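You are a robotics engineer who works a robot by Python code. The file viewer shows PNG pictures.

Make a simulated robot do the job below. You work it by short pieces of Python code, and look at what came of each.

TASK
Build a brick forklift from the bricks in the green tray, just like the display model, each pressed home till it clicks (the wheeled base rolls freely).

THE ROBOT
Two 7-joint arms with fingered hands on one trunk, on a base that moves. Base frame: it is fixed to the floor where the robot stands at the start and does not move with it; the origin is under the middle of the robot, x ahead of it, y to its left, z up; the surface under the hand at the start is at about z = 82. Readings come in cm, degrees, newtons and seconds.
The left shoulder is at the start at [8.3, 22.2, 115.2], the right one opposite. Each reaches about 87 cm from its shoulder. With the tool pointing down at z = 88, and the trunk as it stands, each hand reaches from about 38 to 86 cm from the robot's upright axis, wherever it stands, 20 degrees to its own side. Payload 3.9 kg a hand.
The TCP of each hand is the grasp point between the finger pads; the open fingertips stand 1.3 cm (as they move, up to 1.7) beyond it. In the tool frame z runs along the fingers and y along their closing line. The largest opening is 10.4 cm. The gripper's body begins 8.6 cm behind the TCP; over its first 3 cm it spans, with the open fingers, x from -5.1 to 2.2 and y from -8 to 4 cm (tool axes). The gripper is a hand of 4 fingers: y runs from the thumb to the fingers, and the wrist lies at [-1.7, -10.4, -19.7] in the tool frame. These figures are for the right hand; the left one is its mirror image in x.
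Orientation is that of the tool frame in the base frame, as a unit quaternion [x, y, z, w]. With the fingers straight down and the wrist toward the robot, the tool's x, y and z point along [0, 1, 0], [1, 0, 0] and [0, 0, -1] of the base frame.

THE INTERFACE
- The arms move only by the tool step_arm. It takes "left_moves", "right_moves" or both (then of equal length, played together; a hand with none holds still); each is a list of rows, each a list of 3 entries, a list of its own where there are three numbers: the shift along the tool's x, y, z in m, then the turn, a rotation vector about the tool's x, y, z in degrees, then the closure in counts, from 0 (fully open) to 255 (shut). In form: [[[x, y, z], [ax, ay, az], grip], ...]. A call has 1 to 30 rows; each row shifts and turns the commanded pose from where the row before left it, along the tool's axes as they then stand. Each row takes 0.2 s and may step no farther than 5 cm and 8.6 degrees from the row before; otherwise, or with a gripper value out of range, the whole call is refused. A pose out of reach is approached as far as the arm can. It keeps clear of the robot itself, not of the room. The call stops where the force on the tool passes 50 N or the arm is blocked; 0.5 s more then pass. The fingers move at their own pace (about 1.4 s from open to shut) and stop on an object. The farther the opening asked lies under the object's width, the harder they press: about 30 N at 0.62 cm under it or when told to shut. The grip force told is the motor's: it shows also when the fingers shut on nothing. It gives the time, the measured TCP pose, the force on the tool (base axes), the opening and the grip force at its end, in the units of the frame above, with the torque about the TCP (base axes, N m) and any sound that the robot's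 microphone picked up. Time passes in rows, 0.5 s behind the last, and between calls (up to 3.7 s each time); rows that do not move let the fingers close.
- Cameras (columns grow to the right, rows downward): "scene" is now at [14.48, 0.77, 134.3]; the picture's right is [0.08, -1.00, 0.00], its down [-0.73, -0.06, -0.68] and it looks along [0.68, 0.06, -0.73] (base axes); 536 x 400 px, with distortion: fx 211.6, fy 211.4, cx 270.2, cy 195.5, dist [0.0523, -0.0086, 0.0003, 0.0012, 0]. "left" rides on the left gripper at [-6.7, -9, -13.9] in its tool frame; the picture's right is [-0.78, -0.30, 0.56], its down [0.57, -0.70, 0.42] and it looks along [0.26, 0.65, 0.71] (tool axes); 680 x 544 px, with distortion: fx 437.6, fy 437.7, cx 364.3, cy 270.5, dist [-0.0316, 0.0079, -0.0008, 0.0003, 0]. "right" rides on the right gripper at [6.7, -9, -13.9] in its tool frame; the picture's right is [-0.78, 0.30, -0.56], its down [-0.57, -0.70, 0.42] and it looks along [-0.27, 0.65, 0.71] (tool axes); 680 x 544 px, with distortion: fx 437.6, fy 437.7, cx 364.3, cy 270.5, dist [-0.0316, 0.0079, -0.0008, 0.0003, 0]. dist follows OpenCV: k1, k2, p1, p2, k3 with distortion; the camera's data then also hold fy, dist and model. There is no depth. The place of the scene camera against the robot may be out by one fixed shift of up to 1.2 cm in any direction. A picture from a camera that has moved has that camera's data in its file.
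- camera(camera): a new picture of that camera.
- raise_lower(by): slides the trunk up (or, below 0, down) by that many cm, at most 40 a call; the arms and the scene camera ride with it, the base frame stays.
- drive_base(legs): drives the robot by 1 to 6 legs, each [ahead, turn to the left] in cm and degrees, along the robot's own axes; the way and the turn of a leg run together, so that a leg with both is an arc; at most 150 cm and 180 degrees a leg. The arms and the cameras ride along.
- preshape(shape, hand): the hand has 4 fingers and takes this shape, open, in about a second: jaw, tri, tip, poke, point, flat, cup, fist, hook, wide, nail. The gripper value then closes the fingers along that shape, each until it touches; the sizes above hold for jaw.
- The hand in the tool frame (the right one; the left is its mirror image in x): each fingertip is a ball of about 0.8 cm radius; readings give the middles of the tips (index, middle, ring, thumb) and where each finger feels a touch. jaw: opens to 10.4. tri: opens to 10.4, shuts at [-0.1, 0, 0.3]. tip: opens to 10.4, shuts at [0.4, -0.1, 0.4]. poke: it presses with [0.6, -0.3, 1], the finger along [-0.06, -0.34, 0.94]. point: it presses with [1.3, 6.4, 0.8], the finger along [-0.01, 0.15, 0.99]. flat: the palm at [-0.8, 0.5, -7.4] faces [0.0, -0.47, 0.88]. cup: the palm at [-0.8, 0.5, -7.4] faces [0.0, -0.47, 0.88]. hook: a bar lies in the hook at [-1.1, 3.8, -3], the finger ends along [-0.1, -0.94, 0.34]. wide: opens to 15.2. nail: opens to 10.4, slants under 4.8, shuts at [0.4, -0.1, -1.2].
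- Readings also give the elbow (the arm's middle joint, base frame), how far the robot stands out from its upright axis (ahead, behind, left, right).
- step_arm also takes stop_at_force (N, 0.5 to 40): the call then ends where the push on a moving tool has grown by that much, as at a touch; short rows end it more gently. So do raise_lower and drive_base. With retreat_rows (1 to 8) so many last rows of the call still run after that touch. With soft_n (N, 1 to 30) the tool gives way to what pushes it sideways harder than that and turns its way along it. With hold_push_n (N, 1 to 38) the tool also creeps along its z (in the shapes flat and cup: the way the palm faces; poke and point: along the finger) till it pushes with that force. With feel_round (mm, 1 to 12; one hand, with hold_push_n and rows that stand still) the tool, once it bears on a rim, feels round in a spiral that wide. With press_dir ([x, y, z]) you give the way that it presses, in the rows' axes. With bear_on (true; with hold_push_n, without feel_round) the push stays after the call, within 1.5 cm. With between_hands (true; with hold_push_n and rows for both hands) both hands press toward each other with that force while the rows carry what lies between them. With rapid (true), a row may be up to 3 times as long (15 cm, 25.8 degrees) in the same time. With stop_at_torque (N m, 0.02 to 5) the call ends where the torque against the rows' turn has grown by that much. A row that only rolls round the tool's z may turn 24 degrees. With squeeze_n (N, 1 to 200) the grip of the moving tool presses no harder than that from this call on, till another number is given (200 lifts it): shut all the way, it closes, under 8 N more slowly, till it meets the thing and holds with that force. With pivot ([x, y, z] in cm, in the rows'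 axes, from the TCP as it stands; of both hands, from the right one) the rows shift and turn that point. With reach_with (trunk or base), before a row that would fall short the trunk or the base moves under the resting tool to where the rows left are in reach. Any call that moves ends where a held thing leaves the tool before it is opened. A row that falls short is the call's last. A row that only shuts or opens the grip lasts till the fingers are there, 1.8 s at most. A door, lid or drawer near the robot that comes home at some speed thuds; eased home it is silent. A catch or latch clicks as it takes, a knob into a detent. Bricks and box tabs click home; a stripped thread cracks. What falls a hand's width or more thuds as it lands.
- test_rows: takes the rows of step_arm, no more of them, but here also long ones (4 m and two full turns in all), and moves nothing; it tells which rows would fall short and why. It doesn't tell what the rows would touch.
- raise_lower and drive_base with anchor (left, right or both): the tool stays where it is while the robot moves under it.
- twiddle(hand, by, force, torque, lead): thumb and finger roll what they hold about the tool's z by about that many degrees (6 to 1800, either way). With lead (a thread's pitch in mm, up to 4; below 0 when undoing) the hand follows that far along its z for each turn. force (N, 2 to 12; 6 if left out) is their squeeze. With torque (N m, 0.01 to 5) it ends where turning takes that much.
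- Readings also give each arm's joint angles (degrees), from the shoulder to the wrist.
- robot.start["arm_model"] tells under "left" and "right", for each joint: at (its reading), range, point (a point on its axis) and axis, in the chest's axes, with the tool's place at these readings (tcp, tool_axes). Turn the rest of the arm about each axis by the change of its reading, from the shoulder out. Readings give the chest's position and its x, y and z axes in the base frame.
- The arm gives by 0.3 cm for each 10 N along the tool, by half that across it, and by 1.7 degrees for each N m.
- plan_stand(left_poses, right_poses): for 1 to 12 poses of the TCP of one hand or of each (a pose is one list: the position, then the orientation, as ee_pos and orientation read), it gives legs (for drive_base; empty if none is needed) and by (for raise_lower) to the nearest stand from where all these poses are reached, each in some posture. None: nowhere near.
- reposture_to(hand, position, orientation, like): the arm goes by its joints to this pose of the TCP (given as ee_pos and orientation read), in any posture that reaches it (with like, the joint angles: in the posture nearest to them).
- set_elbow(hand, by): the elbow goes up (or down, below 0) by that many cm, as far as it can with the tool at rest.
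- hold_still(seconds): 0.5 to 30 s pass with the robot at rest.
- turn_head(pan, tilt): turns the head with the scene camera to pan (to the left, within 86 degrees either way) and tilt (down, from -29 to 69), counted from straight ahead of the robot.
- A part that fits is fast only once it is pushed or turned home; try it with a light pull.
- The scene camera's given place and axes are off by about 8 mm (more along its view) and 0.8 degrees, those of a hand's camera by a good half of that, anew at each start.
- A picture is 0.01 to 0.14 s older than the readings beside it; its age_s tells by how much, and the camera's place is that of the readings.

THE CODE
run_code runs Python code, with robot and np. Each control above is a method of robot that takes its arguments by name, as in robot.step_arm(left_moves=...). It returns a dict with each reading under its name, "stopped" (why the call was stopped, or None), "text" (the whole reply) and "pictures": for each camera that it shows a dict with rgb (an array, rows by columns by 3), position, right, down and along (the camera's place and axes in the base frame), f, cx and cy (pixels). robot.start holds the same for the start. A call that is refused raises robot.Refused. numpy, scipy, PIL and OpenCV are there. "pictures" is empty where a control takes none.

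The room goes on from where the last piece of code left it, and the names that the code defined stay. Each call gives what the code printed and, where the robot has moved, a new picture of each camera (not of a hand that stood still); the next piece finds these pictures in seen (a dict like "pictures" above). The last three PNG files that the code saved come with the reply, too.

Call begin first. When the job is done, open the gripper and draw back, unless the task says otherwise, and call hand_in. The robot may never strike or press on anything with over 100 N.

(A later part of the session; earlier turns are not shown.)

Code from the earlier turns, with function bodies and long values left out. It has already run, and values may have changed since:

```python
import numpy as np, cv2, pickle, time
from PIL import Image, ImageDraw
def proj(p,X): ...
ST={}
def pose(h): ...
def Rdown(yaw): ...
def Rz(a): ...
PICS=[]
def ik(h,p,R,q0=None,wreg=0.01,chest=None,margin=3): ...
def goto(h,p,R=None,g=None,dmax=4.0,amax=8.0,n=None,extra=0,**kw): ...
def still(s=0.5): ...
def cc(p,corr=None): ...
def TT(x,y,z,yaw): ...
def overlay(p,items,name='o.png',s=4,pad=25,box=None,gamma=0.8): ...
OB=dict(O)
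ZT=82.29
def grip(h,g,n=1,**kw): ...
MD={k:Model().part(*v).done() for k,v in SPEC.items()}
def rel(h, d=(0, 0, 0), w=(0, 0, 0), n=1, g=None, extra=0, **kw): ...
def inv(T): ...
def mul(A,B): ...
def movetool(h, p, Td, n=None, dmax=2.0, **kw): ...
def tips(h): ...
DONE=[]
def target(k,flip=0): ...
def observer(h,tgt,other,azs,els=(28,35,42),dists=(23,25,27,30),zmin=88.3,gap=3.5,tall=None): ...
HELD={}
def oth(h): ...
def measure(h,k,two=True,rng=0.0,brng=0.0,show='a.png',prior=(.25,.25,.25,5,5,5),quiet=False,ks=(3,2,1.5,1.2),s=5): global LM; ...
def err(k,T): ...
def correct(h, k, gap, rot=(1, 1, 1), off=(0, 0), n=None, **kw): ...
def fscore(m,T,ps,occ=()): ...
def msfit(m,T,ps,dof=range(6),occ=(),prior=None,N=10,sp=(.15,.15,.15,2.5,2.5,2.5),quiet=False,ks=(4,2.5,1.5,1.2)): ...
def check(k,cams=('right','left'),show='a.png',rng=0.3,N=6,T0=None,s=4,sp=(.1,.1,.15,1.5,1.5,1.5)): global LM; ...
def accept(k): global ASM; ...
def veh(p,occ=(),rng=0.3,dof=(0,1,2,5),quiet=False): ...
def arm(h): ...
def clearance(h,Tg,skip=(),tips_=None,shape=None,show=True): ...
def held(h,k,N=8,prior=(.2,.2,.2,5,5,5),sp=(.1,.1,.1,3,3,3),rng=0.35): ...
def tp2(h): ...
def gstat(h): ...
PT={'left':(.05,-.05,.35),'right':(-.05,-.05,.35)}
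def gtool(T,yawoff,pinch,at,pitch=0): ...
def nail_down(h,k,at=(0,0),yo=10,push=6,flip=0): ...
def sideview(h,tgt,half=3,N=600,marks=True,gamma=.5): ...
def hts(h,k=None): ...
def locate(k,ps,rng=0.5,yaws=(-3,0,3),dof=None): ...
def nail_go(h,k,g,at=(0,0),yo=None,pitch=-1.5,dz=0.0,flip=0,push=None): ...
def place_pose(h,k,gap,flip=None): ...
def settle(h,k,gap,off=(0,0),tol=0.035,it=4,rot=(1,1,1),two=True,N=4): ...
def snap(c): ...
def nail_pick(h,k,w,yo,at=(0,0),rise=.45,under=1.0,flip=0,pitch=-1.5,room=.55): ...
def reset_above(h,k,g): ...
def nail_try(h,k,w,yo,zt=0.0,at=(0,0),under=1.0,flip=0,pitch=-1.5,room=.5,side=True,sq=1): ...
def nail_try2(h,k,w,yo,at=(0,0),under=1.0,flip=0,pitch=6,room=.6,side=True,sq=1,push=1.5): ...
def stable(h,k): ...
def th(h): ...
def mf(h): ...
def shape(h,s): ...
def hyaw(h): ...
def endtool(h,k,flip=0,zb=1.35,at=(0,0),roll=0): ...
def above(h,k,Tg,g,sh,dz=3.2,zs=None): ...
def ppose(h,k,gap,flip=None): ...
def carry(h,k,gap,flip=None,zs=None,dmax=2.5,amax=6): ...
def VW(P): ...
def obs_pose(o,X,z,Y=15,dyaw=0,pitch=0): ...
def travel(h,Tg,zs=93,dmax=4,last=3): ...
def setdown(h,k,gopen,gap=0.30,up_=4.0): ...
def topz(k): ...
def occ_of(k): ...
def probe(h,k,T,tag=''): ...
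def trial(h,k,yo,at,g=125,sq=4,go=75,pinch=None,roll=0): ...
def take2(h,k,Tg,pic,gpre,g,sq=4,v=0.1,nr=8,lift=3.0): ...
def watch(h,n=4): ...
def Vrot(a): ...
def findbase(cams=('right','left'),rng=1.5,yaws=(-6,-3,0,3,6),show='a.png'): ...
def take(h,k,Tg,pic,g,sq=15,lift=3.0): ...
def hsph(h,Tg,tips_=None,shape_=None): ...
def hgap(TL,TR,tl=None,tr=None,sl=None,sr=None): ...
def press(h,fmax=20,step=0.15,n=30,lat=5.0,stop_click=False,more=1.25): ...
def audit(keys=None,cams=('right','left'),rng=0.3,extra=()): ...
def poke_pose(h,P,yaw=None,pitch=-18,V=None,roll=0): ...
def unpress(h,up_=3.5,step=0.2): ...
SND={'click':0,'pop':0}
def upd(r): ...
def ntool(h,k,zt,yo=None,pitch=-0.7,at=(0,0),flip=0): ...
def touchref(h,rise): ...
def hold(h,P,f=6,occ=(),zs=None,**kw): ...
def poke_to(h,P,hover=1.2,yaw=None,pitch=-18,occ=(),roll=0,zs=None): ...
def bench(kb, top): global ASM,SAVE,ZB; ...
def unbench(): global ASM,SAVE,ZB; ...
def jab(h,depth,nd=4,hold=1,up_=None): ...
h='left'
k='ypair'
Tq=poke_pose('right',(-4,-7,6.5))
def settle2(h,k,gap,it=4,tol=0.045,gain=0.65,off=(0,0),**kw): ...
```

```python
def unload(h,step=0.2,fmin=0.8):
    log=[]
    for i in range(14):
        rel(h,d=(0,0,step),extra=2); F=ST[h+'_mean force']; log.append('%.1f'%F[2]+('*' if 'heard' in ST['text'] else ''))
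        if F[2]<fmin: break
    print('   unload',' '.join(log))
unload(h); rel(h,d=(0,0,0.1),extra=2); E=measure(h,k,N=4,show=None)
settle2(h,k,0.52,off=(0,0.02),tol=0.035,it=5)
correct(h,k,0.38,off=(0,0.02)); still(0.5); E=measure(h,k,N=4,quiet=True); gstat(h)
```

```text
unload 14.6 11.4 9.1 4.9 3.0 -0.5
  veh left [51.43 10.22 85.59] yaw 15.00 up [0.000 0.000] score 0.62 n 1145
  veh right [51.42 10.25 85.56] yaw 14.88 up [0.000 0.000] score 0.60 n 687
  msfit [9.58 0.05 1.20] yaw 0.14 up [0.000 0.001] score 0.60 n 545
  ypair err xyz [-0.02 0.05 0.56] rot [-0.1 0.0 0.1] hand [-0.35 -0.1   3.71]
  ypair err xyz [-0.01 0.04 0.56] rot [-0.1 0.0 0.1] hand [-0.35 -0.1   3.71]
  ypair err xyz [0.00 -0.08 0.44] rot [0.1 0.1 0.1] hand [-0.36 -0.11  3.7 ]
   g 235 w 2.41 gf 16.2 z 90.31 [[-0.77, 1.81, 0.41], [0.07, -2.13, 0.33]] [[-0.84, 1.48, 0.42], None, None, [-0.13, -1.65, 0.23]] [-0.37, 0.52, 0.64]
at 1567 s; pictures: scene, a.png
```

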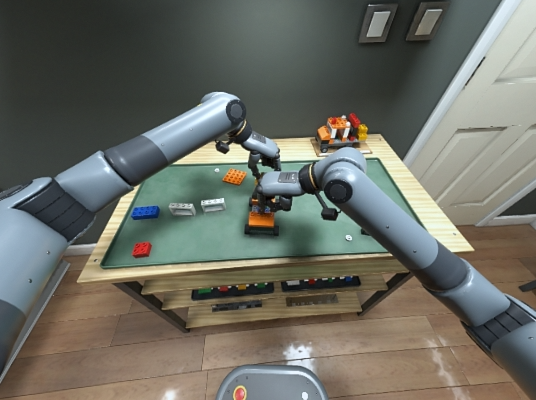

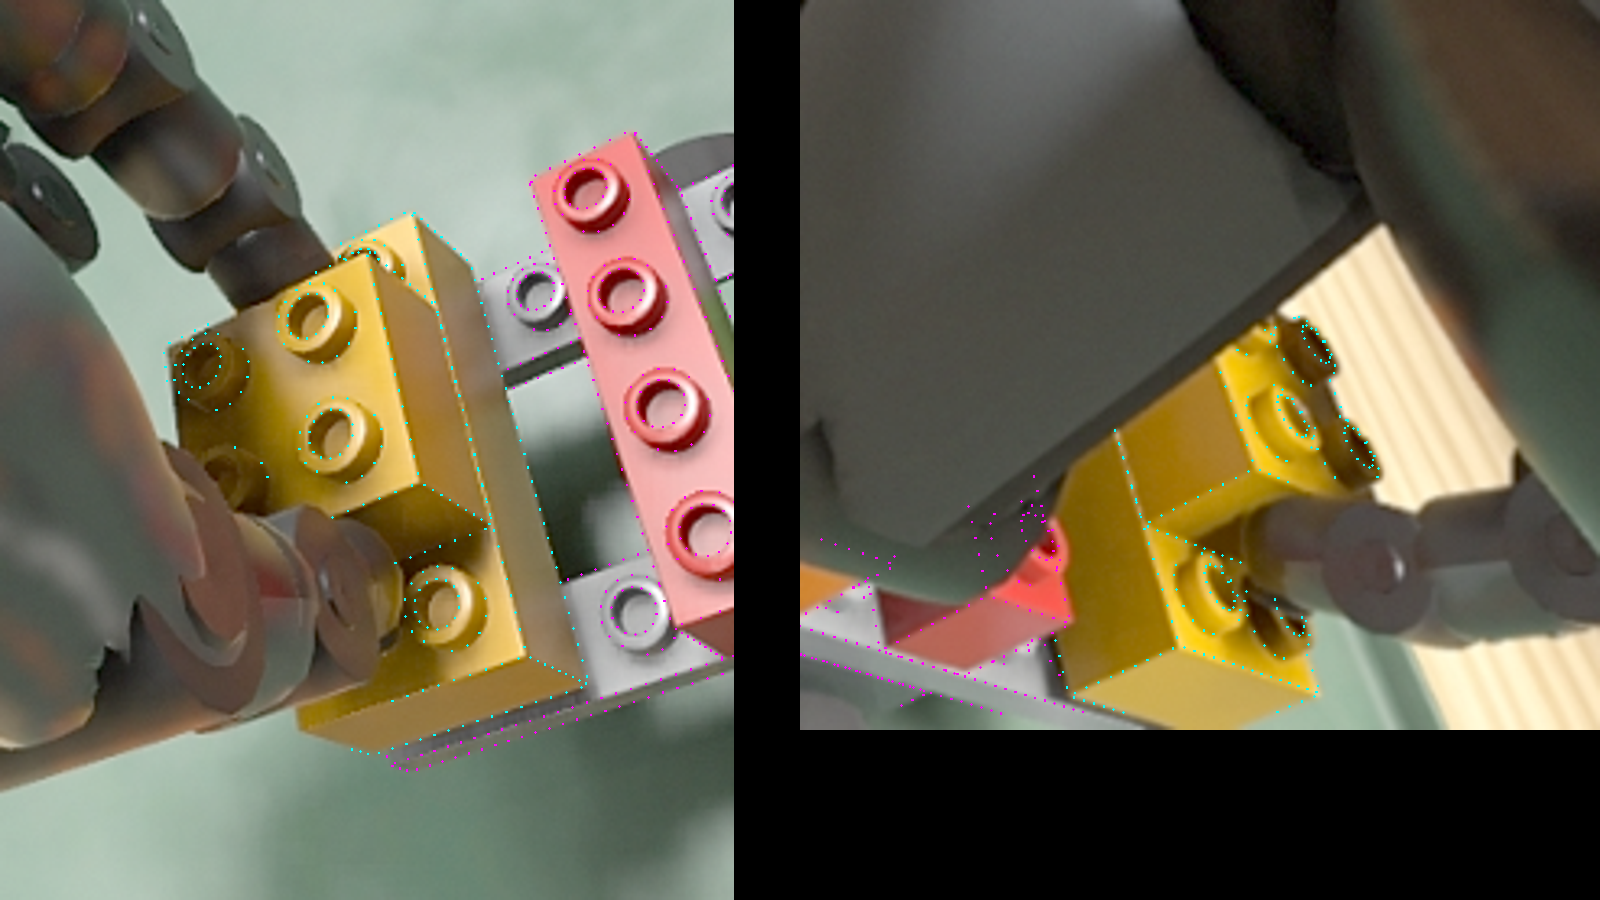

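```python
press('right',fmax=15,step=0.12)
rel(h,d=(0,0,-0.45),n=3,extra=1)
ok=press(h,fmax=24,step=0.12,stop_click=True); print(ST['right_mean force'],SND)
E=measure(h,k,N=4); gstat(h)
```

```text
press 90.85:13.3(0.7,-2.1) 90.77:15.8(0.7,-2.5)
   >> ['heard: click']
   press 90.11:6.8(-0.5,2.1) 90.12:8.0 90.01:8.5(0.4,1.5) 89.95:8.6 89.94:9.2 89.90:11.1(-1.6,0.8) CLICK
[1.25, -0.83, 14.7] {'click': 13, 'pop': 2}
  veh left [51.22 10.19 85.60] yaw 14.88 up [0.000 0.000] score 0.61 n 1146
  veh right [51.34 10.31 85.48] yaw 14.74 up [0.000 0.000] score 0.59 n 668
  msfit [9.60 0.02 0.70] yaw 0.27 up [0.002 -0.002] score 0.59 n 543
  ypair err xyz [0.00 0.02 0.06] rot [0.1 0.1 0.3] hand [-0.39 -0.18  3.65]
   g 235 w 2.47 gf 15.7 z 89.9 [[-0.77, 1.81, 0.41], [0.01, -2.28, 0.13]] [[-0.91, 1.57, 0.6], None, None, [-0.05, -1.92, 0.47]] [-1.58, 0.77, 11.09]
at 1575 s; pictures: scene, left, a.png
```

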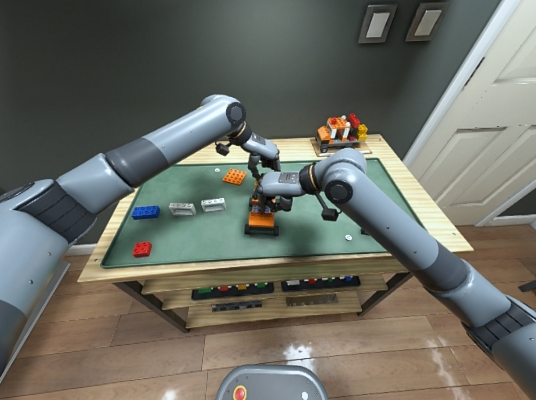

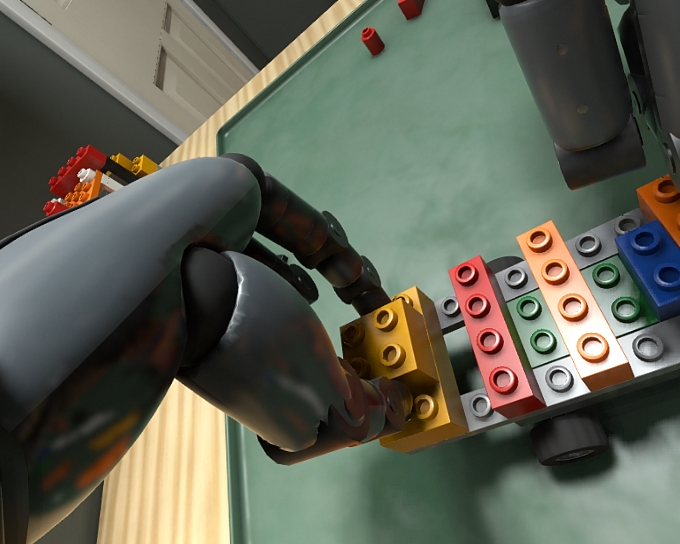

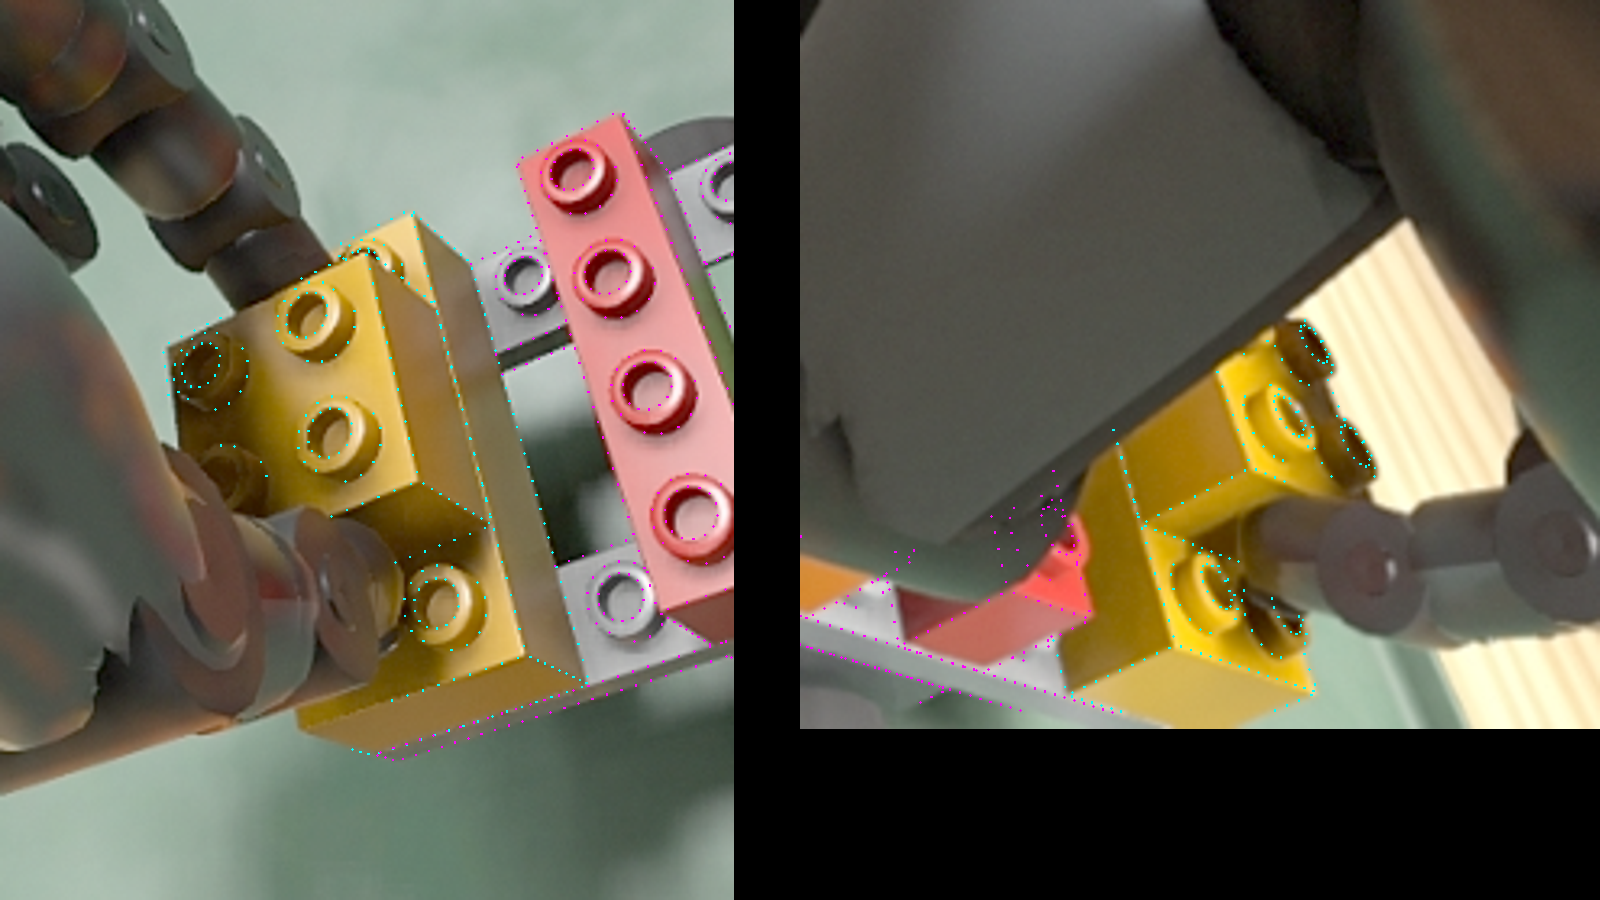

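```python
press(h,fmax=15,step=0.12); unload(h,step=0.15,fmin=1.5)
grip(h,150,n=2); rel(h,d=(0,0,1),n=2); rel(h,d=(0,0,3),n=2)
unpress('right',2.5)
DONE.extend(['yellow24']); OB.pop('ypair',None); accept('yellow22')
travel('right',obs_pose('right',6,4.5,Y=14,dyaw=-12),zs=93); travel('left',obs_pose('left',8,5.5,Y=14,dyaw=12),zs=94); still(0.5)
qs=audit(['forkC','forkL','green','redA','orangeL','yellow24','yellow22']); print(SND)
```

```text
press 89.74:13.1(-1.4,1.1) 89.74:14.4(-1.0,1.3) 89.73:15.4
   unload 14.1 12.5 10.1 7.5 4.7 2.8 0.9
   unload 12.7 9.0 6.2 2.9 -0.2
done: ['blue12', 'forkC', 'orangeR', 'black24', 'slope', 'green', 'forkL', 'orangeL', 'redA', 'yellow24', 'yellow22']
  veh right [51.31 10.24 85.55] yaw 14.80 up [0.000 0.000] score 0.60 n 2172
  veh left [51.29 10.24 85.46] yaw 14.90 up [0.000 0.000] score 0.70 n 2195
  forkC     [-0.01  0.03  0.  ] [ 2.   0.2 -0. ] score 0.65 n 385
  forkL     [-0.01  0.   -0.01] [-0.1  0.1 -0.1] score 0.67 n 364
  green     [-0.02 -0.01  0.  ] [-0.2  0.1 -0.1] score 0.70 n 290
  redA      [ 0.02 -0.01  0.  ] [-0.2 -0.6 -0.1] score 0.72 n 502
  orangeL   [0.   0.   0.02] [-0.2 -0.4 -0. ] score 0.71 n 504
  yellow24  [0.03 0.03 0.  ] [ 0.4 -0.8  0.1] score 0.69 n 303
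  yellow22  [-0.01  0.01 -0.01] [ 0.4  0.7 -0.1] score 0.63 n 428
{'click': 13, 'pop': 2}
at 1599 s; pictures: scene, right, left
```

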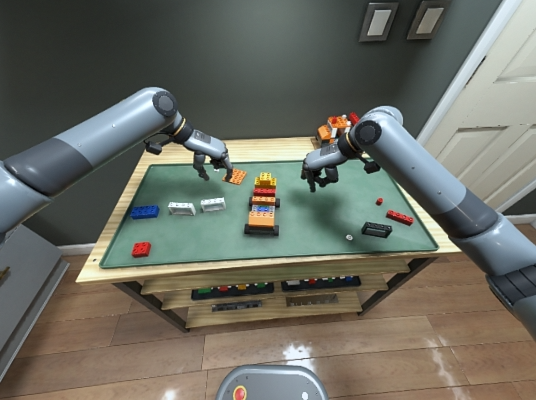

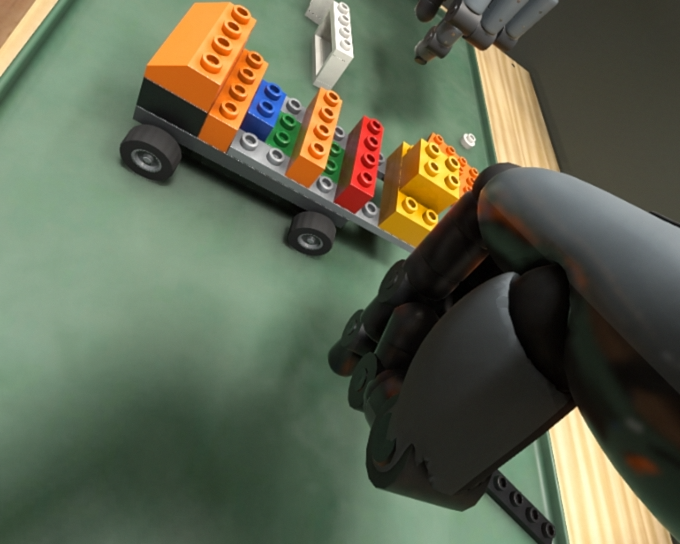

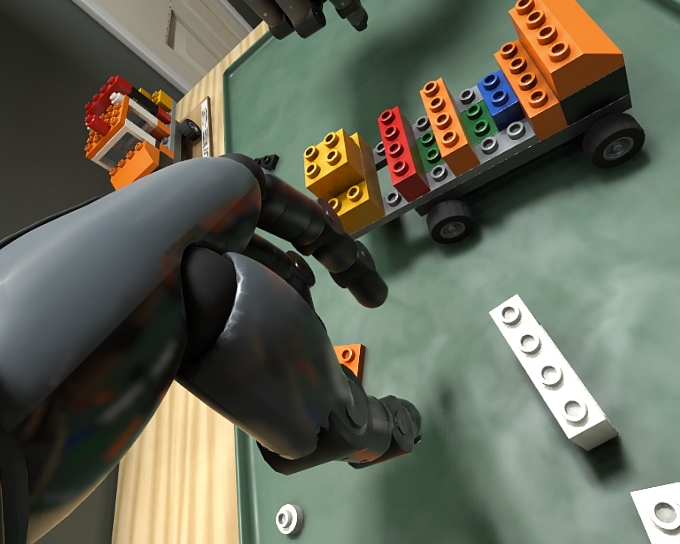

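```python
h='right';k='black14'
Tg=ntool(h,k,0.0,yo=-8,pitch=-1.2); print(ik(h,*Tg))
nail_r=[[0.85,1.9,-1.17],[-1.1,-0.36,-4.55],[-3.05,-0.64,-5.48],[0.04,-2.08,-1.28]]
clearance(h,Tg,skip=(k,),tips_=nail_r,shape='nail')
pic=above(h,k,Tg,195,'nail',dz=2.2,zs=92); tips(h)
Tg=ntool(h,k,0.0,yo=-8,pitch=-1.2); clearance(h,Tg,skip=(k,))
```

```text
(array([ 59.15,  25.18, -34.23,  48.51,  71.83, -61.8 , -37.85]), np.float64(0.07638061314050971))
   clear [(0.5, 'rim'), (15.62, '*yellow24'), (15.71, '*forkC')]
   black14 [78.14 0.91 82.27] yaw 79.06 up [0.000 0.000] score 0.48 n 177
right t 1606.1 p [78.67  0.73 84.43] yaw 71.4 z [0.008, 0.023, -1.0] F [-0.7, 0.4, 0.4] M [-0.01, -0.01, -0.01] w 2.54 gf 0.0 stop None
   tips [[0.92, 1.89, -1.26], [-1.09, -0.44, -4.54], [-3.0, -0.69, -5.45], [0.08, -2.09, -1.29]]
   clear [(0.53, 'rim'), (15.55, '*yellow24'), (15.65, '*forkC')]
at 1606 s; pictures: scene, right, a.png
```

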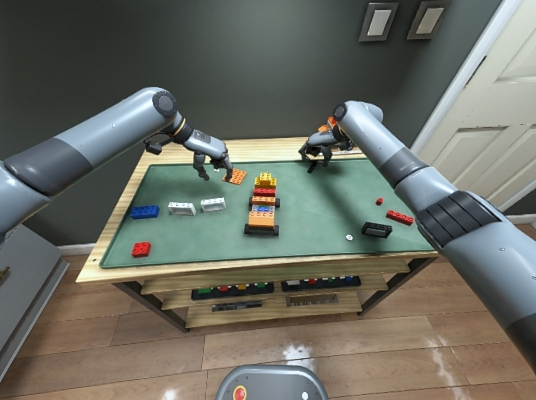

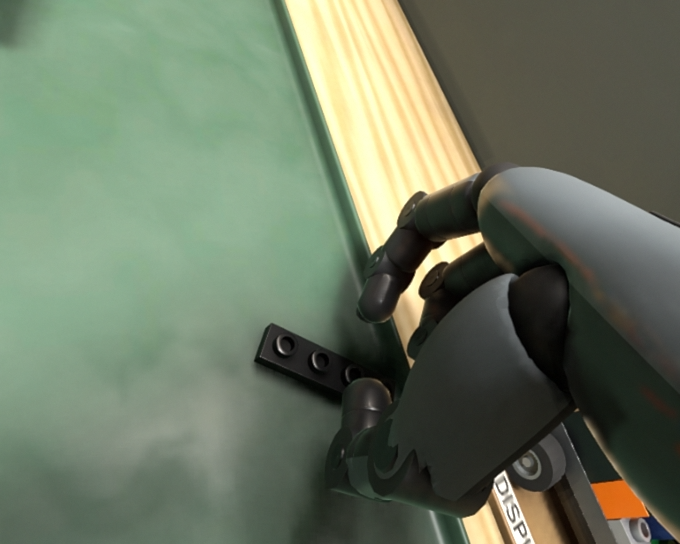

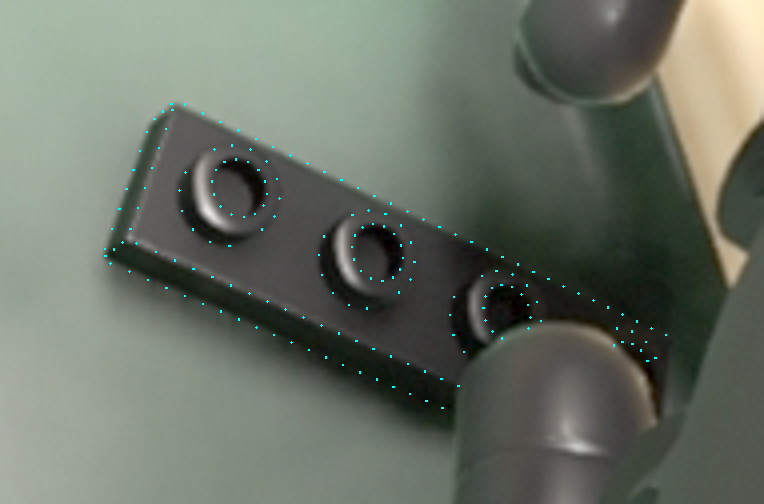

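```python
def touchref(h,rise):
    rel(h,d=(0,0,-0.7),n=12,stop_at_force=1.5); still(0.5); z=pose(h)[0][2]; F=ST[h+'_mean force'][2]; z0=z
    print('   touch tcp %.2f F %.1f'%(z-ZT,F),th(h))
    for i in range(3):
        d=z0+rise-pose(h)[0][2]
        if abs(d)<0.04: break
        rel(h,d=(0,0,d+(0.03*F if i==0 else 0)),extra=2)
    print('   now tcp %.2f'%(pose(h)[0][2]-ZT),th(h))
movetool(h,pic,Tg,dmax=0.8,stop_at_force=3); print(ST['stopped']); still(0.5)
touchref(h,0.36)
grip(h,255,squeeze_n=5); watch(h,2)
pic=snap(h); OB[k]=locate(k,[pic],rng=0.7); HELD[h]=mul(inv(pose(h)),OB[k])
rel(h,d=(0,0,0.5),n=1,extra=2); held(h,k); watch(h,2)
```

```text
None
   >> ["stopped in row 7 (right hand): the force on the tool changed by as much as was asked; the commanded pose now lies on the row's line, as far along as the tool got"]
   touch tcp -0.28 F 0.7 [0.98 4.26 5.17 0.97]
   now tcp -0.03 [1.17 4.51 5.42 1.22]
     F [ 0.3 -0.2 -1.1] M [ 1. -3. -0.] gf 5.0 w 0.8 [[0.33, 0.47, -0.46], None, None, [0.2, -1.17, -0.5]]
     F [ 0.9 -0.7 -1.1] M [ 4. -4.  3.] gf 4.8 w 0.8 [[0.29, 0.49, -0.52], None, None, [0.19, -1.1, -0.52]]
   black14 [78.20 0.77 82.29] yaw 81.00 up [0.000 0.000] score 0.46 n 150
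  msfit [78.20 0.78 82.78] yaw 80.41 up [-0.025 0.023] score 0.51 n 150
   in hand [ 0.41 -0.3   0.06] tilt -1.4 1.3 w 0.8 4.7
     F [-0.2  0.5 -0.1] M [-4.  1. -2.] gf 5.0 w 0.8 [[0.26, 0.46, -0.5], None, None, [0.15, -1.1, -0.53]]
     F [-0.1  0.2  0.3] M [ 0.  1. -4.] gf 5.3 w 0.8 [[0.28, 0.54, -0.53], None, None, [0.14, -1.07, -0.51]]
at 1617 s; pictures: scene, right
```

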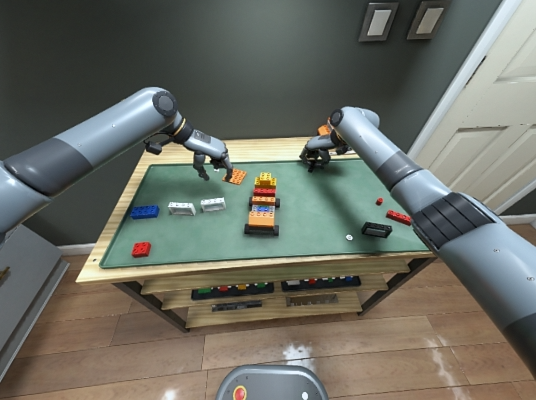

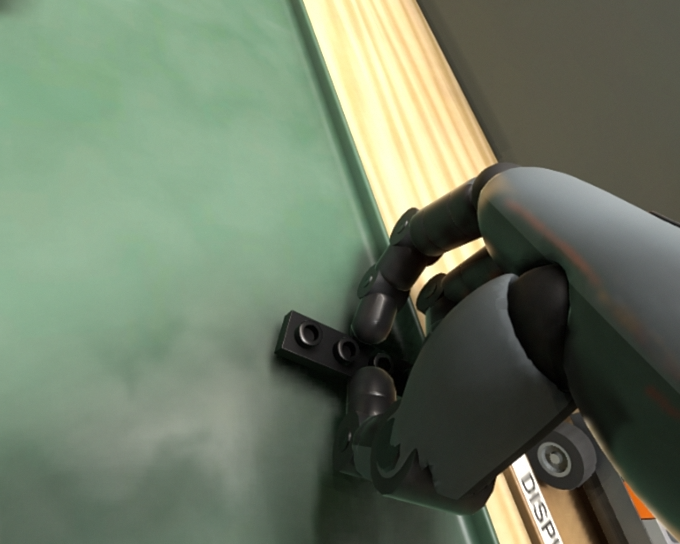

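```python
Tn=TT(59,-4.0,ZT,15); Td=mul(Tn,inv(HELD[h]))
p,R=pose(h); goto(h,p+[-1.5,-0.5,1.2],R,dmax=0.8)
goto(h,Td[0]+[0,0,1.2],Td[1],dmax=1.2,amax=4); gstat(h)
goto(h,Td[0]+[0,0,0.05],Td[1],dmax=0.4,stop_at_force=2); gstat(h)
grip(h,205,n=2); rel(h,d=(0,0,3),n=3); OB[k]=Tn; still(0.5); OB[k]=locate(k,[snap(h)])
rel(h,d=(0,0,5),n=2); shape('right','poke')
To=(OB[k][0]+Rz(15)@np.array([0,-15,0])+[0,0,8],Rdown(15+90-15)); travel('right',To,zs=91)
h='left';k='winB'
Tg=endtool(h,k,flip=1,zb=2.7); print(ik(h,*Tg))
pic=above(h,k,Tg,70,'tip',dz=3.3,zs=94); clearance(h,endtool(h,k,flip=1,zb=2.7),skip=(k,))
```

```text
g 255 w 0.8 gf 4.7 z 83.59 [[0.72, 1.01, -1.08], [0.0, -1.67, -1.26]] [[0.29, 0.61, -0.53], None, None, [0.11, -1.02, -0.5]] None
   g 255 w 0.8 gf 4.9 z 82.41 [[0.72, 1.01, -1.08], [0.0, -1.67, -1.26]] [[0.27, 0.43, -0.44], None, None, [0.09, -1.06, -0.56]] None
   black14 [59.05 -3.92 82.28] yaw 14.76 up [0.000 0.000] score 0.56 n 152
(array([ 39.06,  66.83, -42.34, 107.87,  94.62, -59.15, -34.3 ]), np.float64(0.019853630461934706))
   winB [49.75 25.25 82.28] yaw 27.73 up [0.000 0.000] score 0.68 n 280
left t 1636.7 p [50.07 25.56 88.61] yaw -54.6 z [0.004, -0.001, -1.0] F [0.2, -0.6, 0.3] M [-0.02, 0.0, -0.03] w 7.43 gf 0.1 stop None
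   clear [(-0.94, 'winA'), (4.02, 'base'), (4.64, '*orangeL')]
at 1637 s; pictures: scene, right, left, a.png
```

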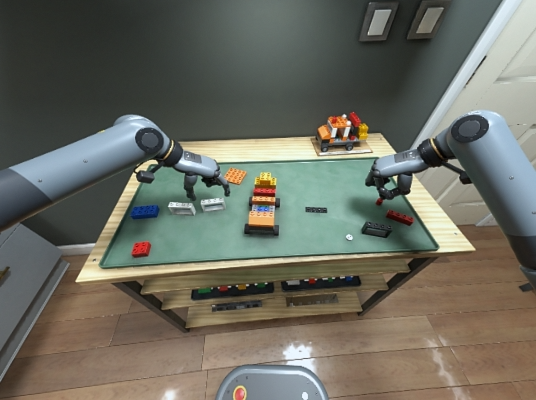

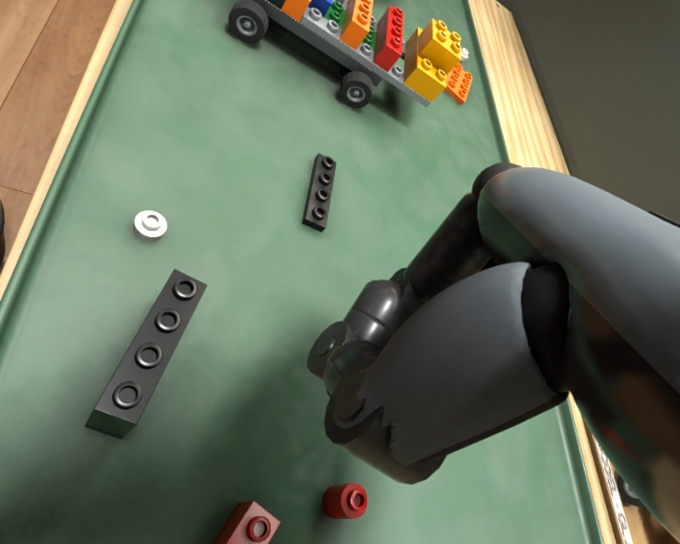

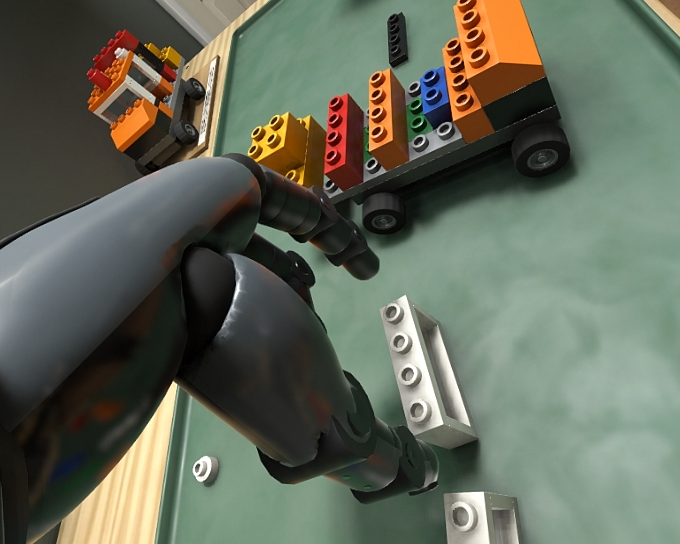

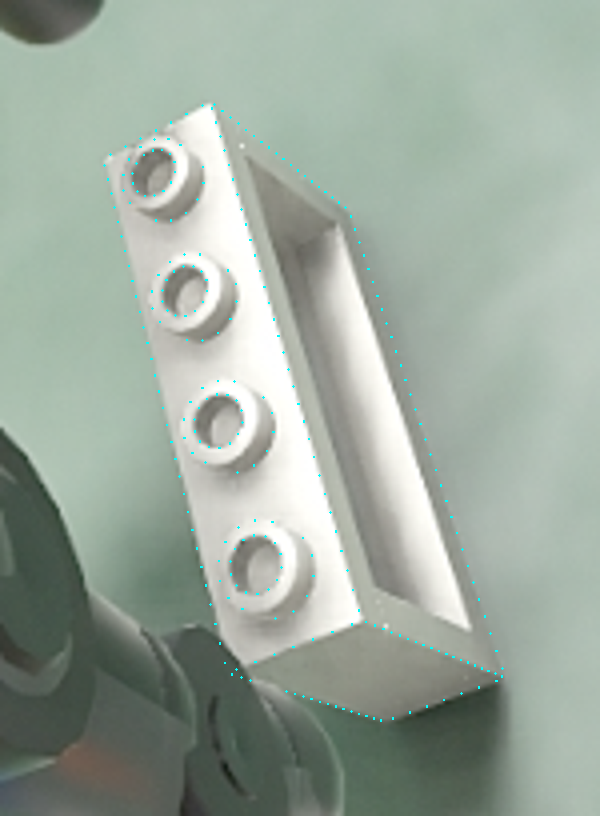

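```python
OB['winA']=locate('winA',[pic]); grip(h,86); still(0.5); tips(h); pic=snap(h)
for zb in (3.0,3.3):
    for sh in (0,-0.15):
        print(zb,sh,end=''); clearance(h,endtool(h,k,flip=1,zb=zb,at=(0,sh)),skip=(k,))
d=(OB['winA'][0]+OB['winA'][1]@np.array([[0.8,-3.2,0],[-0.8,-3.2,0]]).T.T[0]-OB[k][0])@OB[k][1]; print(d)
```

```text
winA [45.59 33.03 82.27] yaw 14.99 up [0.000 0.000] score 0.65 n 79
   tips [[-1.15, 4.06, 0.38], [1.11, -0.27, -4.56], [3.04, -0.61, -5.45], [0.04, -4.45, 0.12]]
3.0 0   clear [(-0.62, 'winA'), (4.36, 'base'), (4.88, '*orangeL')]
3.0 -0.15   clear [(-0.51, 'winA'), (4.22, 'base'), (4.73, '*orangeL')]
3.3 0   clear [(-0.37, 'winA'), (4.47, 'base'), (4.9, '*orangeL')]
3.3 -0.15   clear [(-0.29, 'winA'), (4.33, 'base'), (4.76, '*orangeL')]
[0.01 5.53 0.  ]
at 1638 s; pictures: scene, left
```

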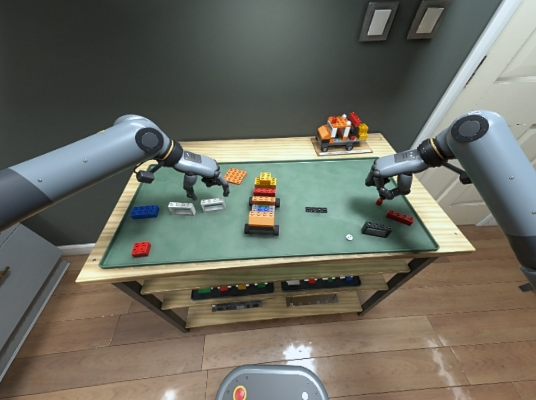

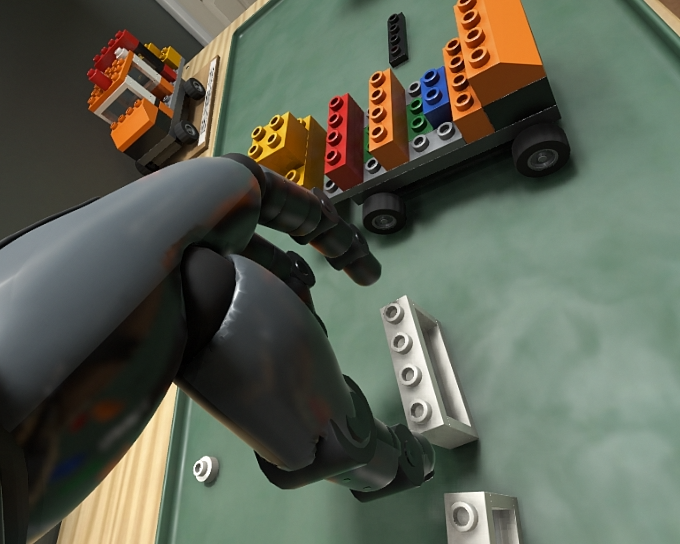

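```python
Tg=gtool(OB[k],0,PT[h],(0,0,3.5))
pic=above(h,k,Tg,185,'tri',dz=2.5,zs=91)
Tg=gtool(OB[k],0,PT[h],(0,0,3.5)); clearance(h,Tg,skip=(k,))
ok=take(h,k,Tg,pic,255,sq=12,lift=1.2); print(ok); overlay(PICS[-1],[(MD[k],mul(PICS[-1]['tool'],HELD[h]))],'a.png',s=4,gamma=.7)
```

```text
winB [49.78 25.21 82.27] yaw 27.58 up [0.000 0.000] score 0.71 n 197
left t 1645.5 p [49.79 25.35 88.64] yaw 27.5 z [-0.001, 0.003, -1.0] F [0.4, -0.2, -0.3] M [0.0, 0.03, -0.02] w 2.79 gf 0.0 stop None
   clear [(2.99, 'winA'), (8.35, 'roof'), (8.63, 'base')]
   heights [3.43 3.39 9.25 3.39] [-0.19, 0.19, 0.18]
   closed [0.4, -0.6, -0.8] 12.3 [3.4  3.38 9.59 3.51]
   g 255 w 0.95 gf 11.6 z 87.25 [[-0.8, 1.07, 0.45], [1.08, 1.18, 0.42], [0.0, -1.54, 0.29]] [[-0.78, 0.58, 0.36], [1.12, 0.67, 0.46], None, [0.02, -0.92, 0.35]] [-0.08, -0.03, 0.02]
  msfit [49.63 25.31 83.46] yaw 27.08 up [0.042 -0.016] score 0.83 n 151
   in hand [ 0.15 -0.2   3.86] tilt 2.4 -0.9 w 0.95 11.6
   slid 0.07
True
at 1651 s; pictures: scene, left, a.png
```

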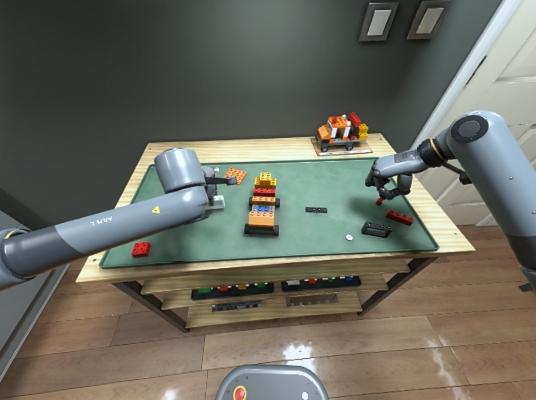

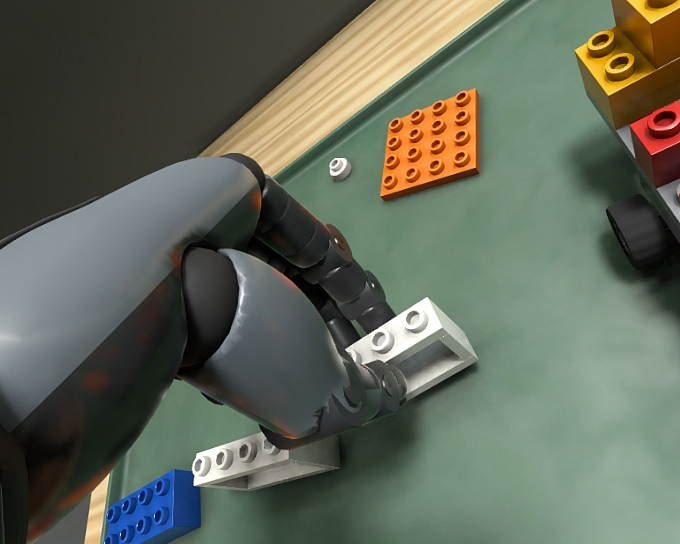

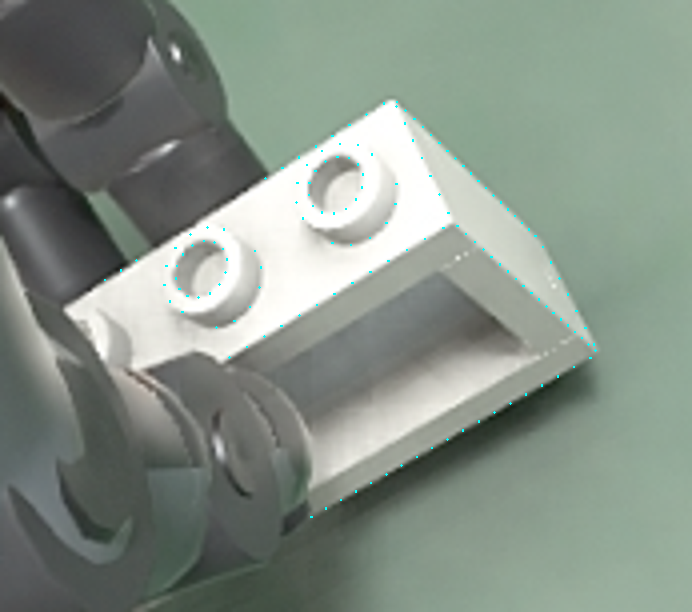

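```python
p=PICS[-1]; T=mul(p['tool'],HELD[h]); c=cc(p); s=6
box=(385,290,490,400); im=Image.fromarray((255*(np.asarray(p['rgb'])/255.)**1.3).astype('uint8')).crop(box).resize(((box[2]-box[0])*8,(box[3]-box[1])*8),Image.BICUBIC); d=ImageDraw.Draw(im)
for x,col in ((-0.79,'red'),(0,'blue'),(0.79,'magenta')):
    for a,b in (((x,-2.7,0.5),(x,0,0.5)),((x,-2.7,0.5),(x,-2.7,3.3))):
        X=np.linspace(a,b,14)@T[1].T+T[0]
        for u in proj(c,X): q=((u[0]+.5-box[0])*8,(u[1]+.5-box[1])*8); d.ellipse([q[0]-1.5,q[1]-1.5,q[0]+1.5,q[1]+1.5],fill=col)
im.save('b.png')
```

```text
at 1651 s; pictures: b.png
```

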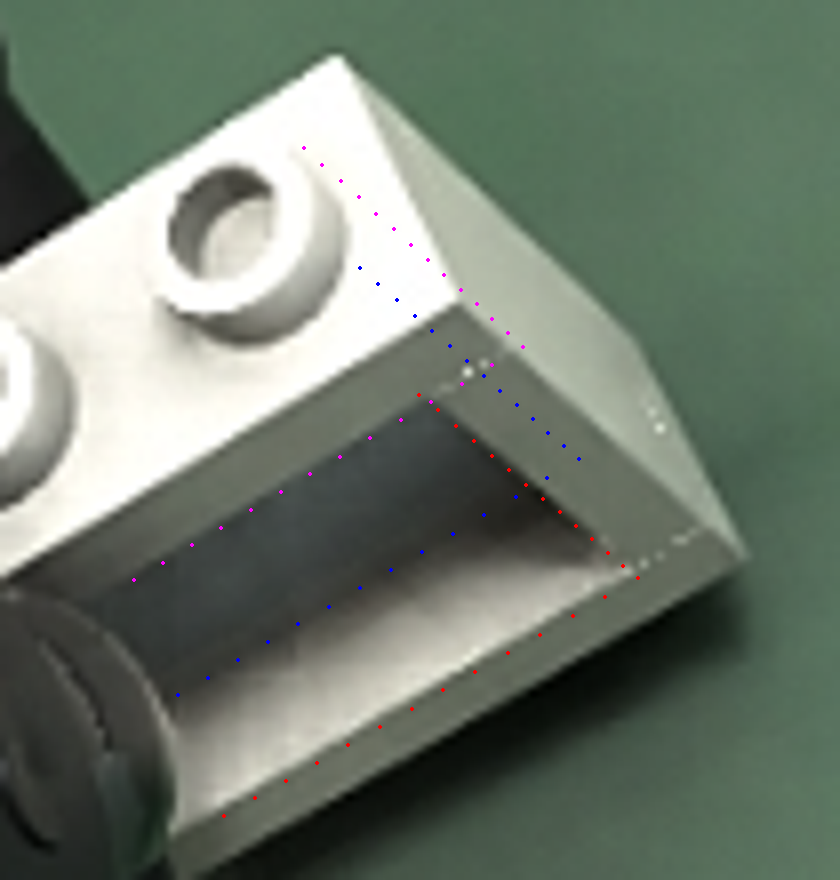

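```python
OB['winA'],OB['winB']=OB['winB'],OB['winA']; k='winA'
bench('black14',{'winA':(0,0,1,0)})
c=[]
for fl in (0,180):
    T_=ppose(h,k,1.5,flip=fl); c.append((abs(np.degrees(np.arctan2(T_[1][1,1],T_[1][0,1]))-14),fl))
FL=min(c)[1]; T_=ppose(h,k,0.3,flip=FL); print(ik(h,*T_), 'gap to right hand %.1f'%hgap(T_,pose('right')), 'high %.1f'%hgap((T_[0]+[0,0,8.5],T_[1]),pose('right')))
Tg=carry(h,k,1.5,flip=FL,zs=96); arm(h); E=measure(h,k,rng=0.4,brng=0.2)
```

```text
place yaw 15 [59.13 -3.92 88.3 ]
   place yaw -165 [58.96 -3.92 88.3 ]
   place yaw 15 [59.13 -3.92 87.1 ]
(array([ 59.24,  17.96, -69.17,  98.05,  22.95, -88.18,  83.6 ]), np.float64(0.027172076745308152)) gap to right hand 6.4 high 9.0
   place yaw 15 [59.13 -3.92 88.3 ]
   g 255 w 0.95 gf 11.9 z 88.49 [[-0.8, 1.07, 0.45], [1.08, 1.18, 0.42], [-0.06, -1.63, 0.27]] [[-0.78, 0.59, 0.39], [1.04, 0.62, 0.42], None, [0.02, -1.01, 0.18]] [-0.19, -0.15, -0.44]
    left [63.5, 20.3, -71.1, 99.7, 27.4, -88.0, 86.4] elbow [ 36.39  12.99 103.73]
  veh left [59.08 -3.88 82.22] yaw 15.03 up [0.000 0.000] score 0.64 n 125
  veh right [59.09 -3.53 81.96] yaw 14.87 up [0.000 0.000] score 0.54 n 165
  msfit [0.08 -0.02 2.43] yaw 0.75 up [0.007 0.005] score 0.65 n 369
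  winA err xyz [0.08 -0.02 1.79] rot [-0.3 0.4 0.8] hand [ 0.14 -0.19  3.93]
at 1658 s; pictures: scene, left, a.png
```

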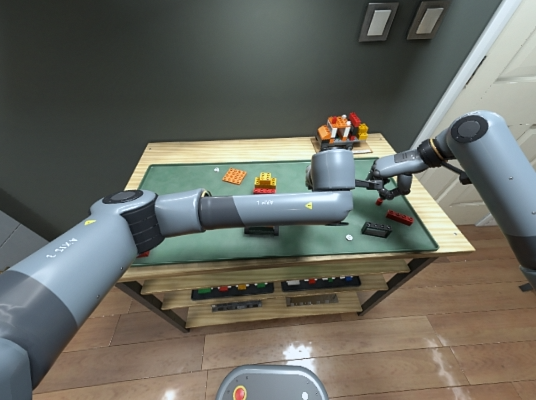

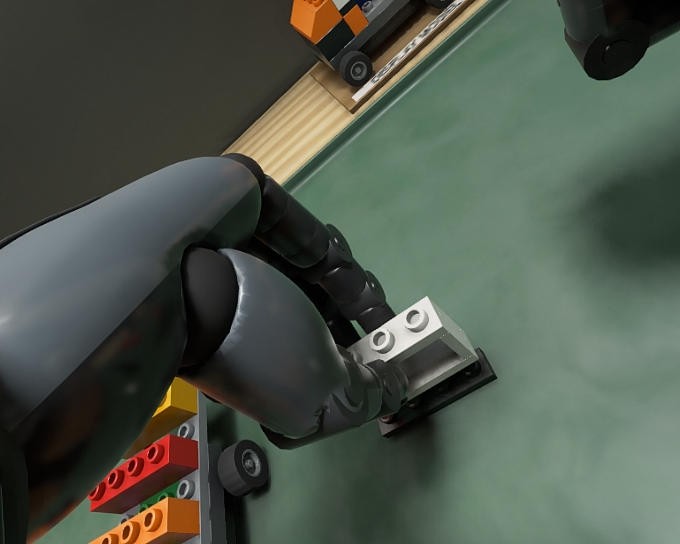

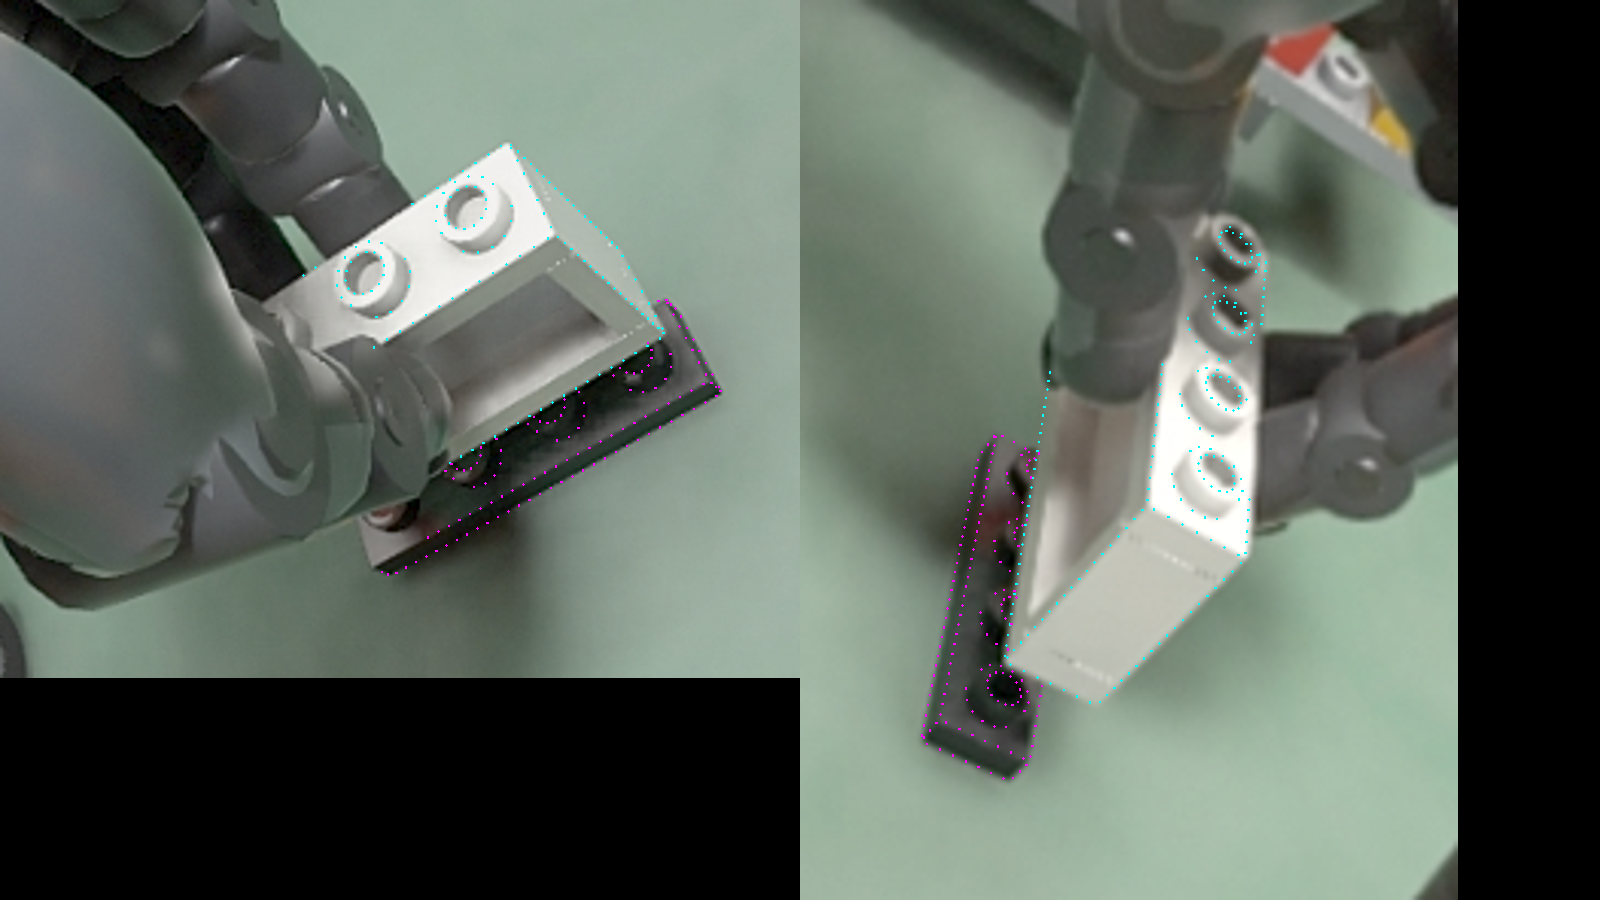

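```python
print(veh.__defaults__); VD=veh.__defaults__
veh.__defaults__=tuple((0,1,5) if d==(0,1,2,5) else d for d in VD)
OB['base']=(np.r_[59.06,-3.9,ZT],OB['base'][1])
E=measure(h,k,rng=0.3,N=6,show=None)
correct(h,k,0.9); still(0.5); E=measure(h,k,N=4,show=None)
settle2(h,k,0.55,tol=0.035,it=5); E=measure(h,k,N=4)
```

```text
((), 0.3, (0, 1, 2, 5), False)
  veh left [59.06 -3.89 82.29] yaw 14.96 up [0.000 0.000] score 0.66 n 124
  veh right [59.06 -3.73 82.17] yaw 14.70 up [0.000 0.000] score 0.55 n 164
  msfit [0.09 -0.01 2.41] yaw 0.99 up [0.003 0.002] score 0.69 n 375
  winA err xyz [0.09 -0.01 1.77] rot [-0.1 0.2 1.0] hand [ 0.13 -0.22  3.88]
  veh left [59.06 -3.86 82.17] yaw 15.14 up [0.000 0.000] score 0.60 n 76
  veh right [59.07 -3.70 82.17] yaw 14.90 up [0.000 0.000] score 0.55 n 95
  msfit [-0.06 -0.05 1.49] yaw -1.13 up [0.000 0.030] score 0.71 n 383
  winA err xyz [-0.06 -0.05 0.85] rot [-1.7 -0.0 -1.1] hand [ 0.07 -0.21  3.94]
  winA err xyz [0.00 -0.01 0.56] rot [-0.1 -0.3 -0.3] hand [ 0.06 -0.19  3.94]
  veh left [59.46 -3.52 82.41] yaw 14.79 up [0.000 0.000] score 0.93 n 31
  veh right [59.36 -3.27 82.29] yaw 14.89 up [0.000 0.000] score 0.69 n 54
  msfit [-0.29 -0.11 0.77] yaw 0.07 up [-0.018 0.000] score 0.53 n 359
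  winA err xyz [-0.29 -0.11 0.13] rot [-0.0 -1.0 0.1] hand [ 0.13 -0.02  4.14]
at 1661 s; pictures: scene, left, a.png
```

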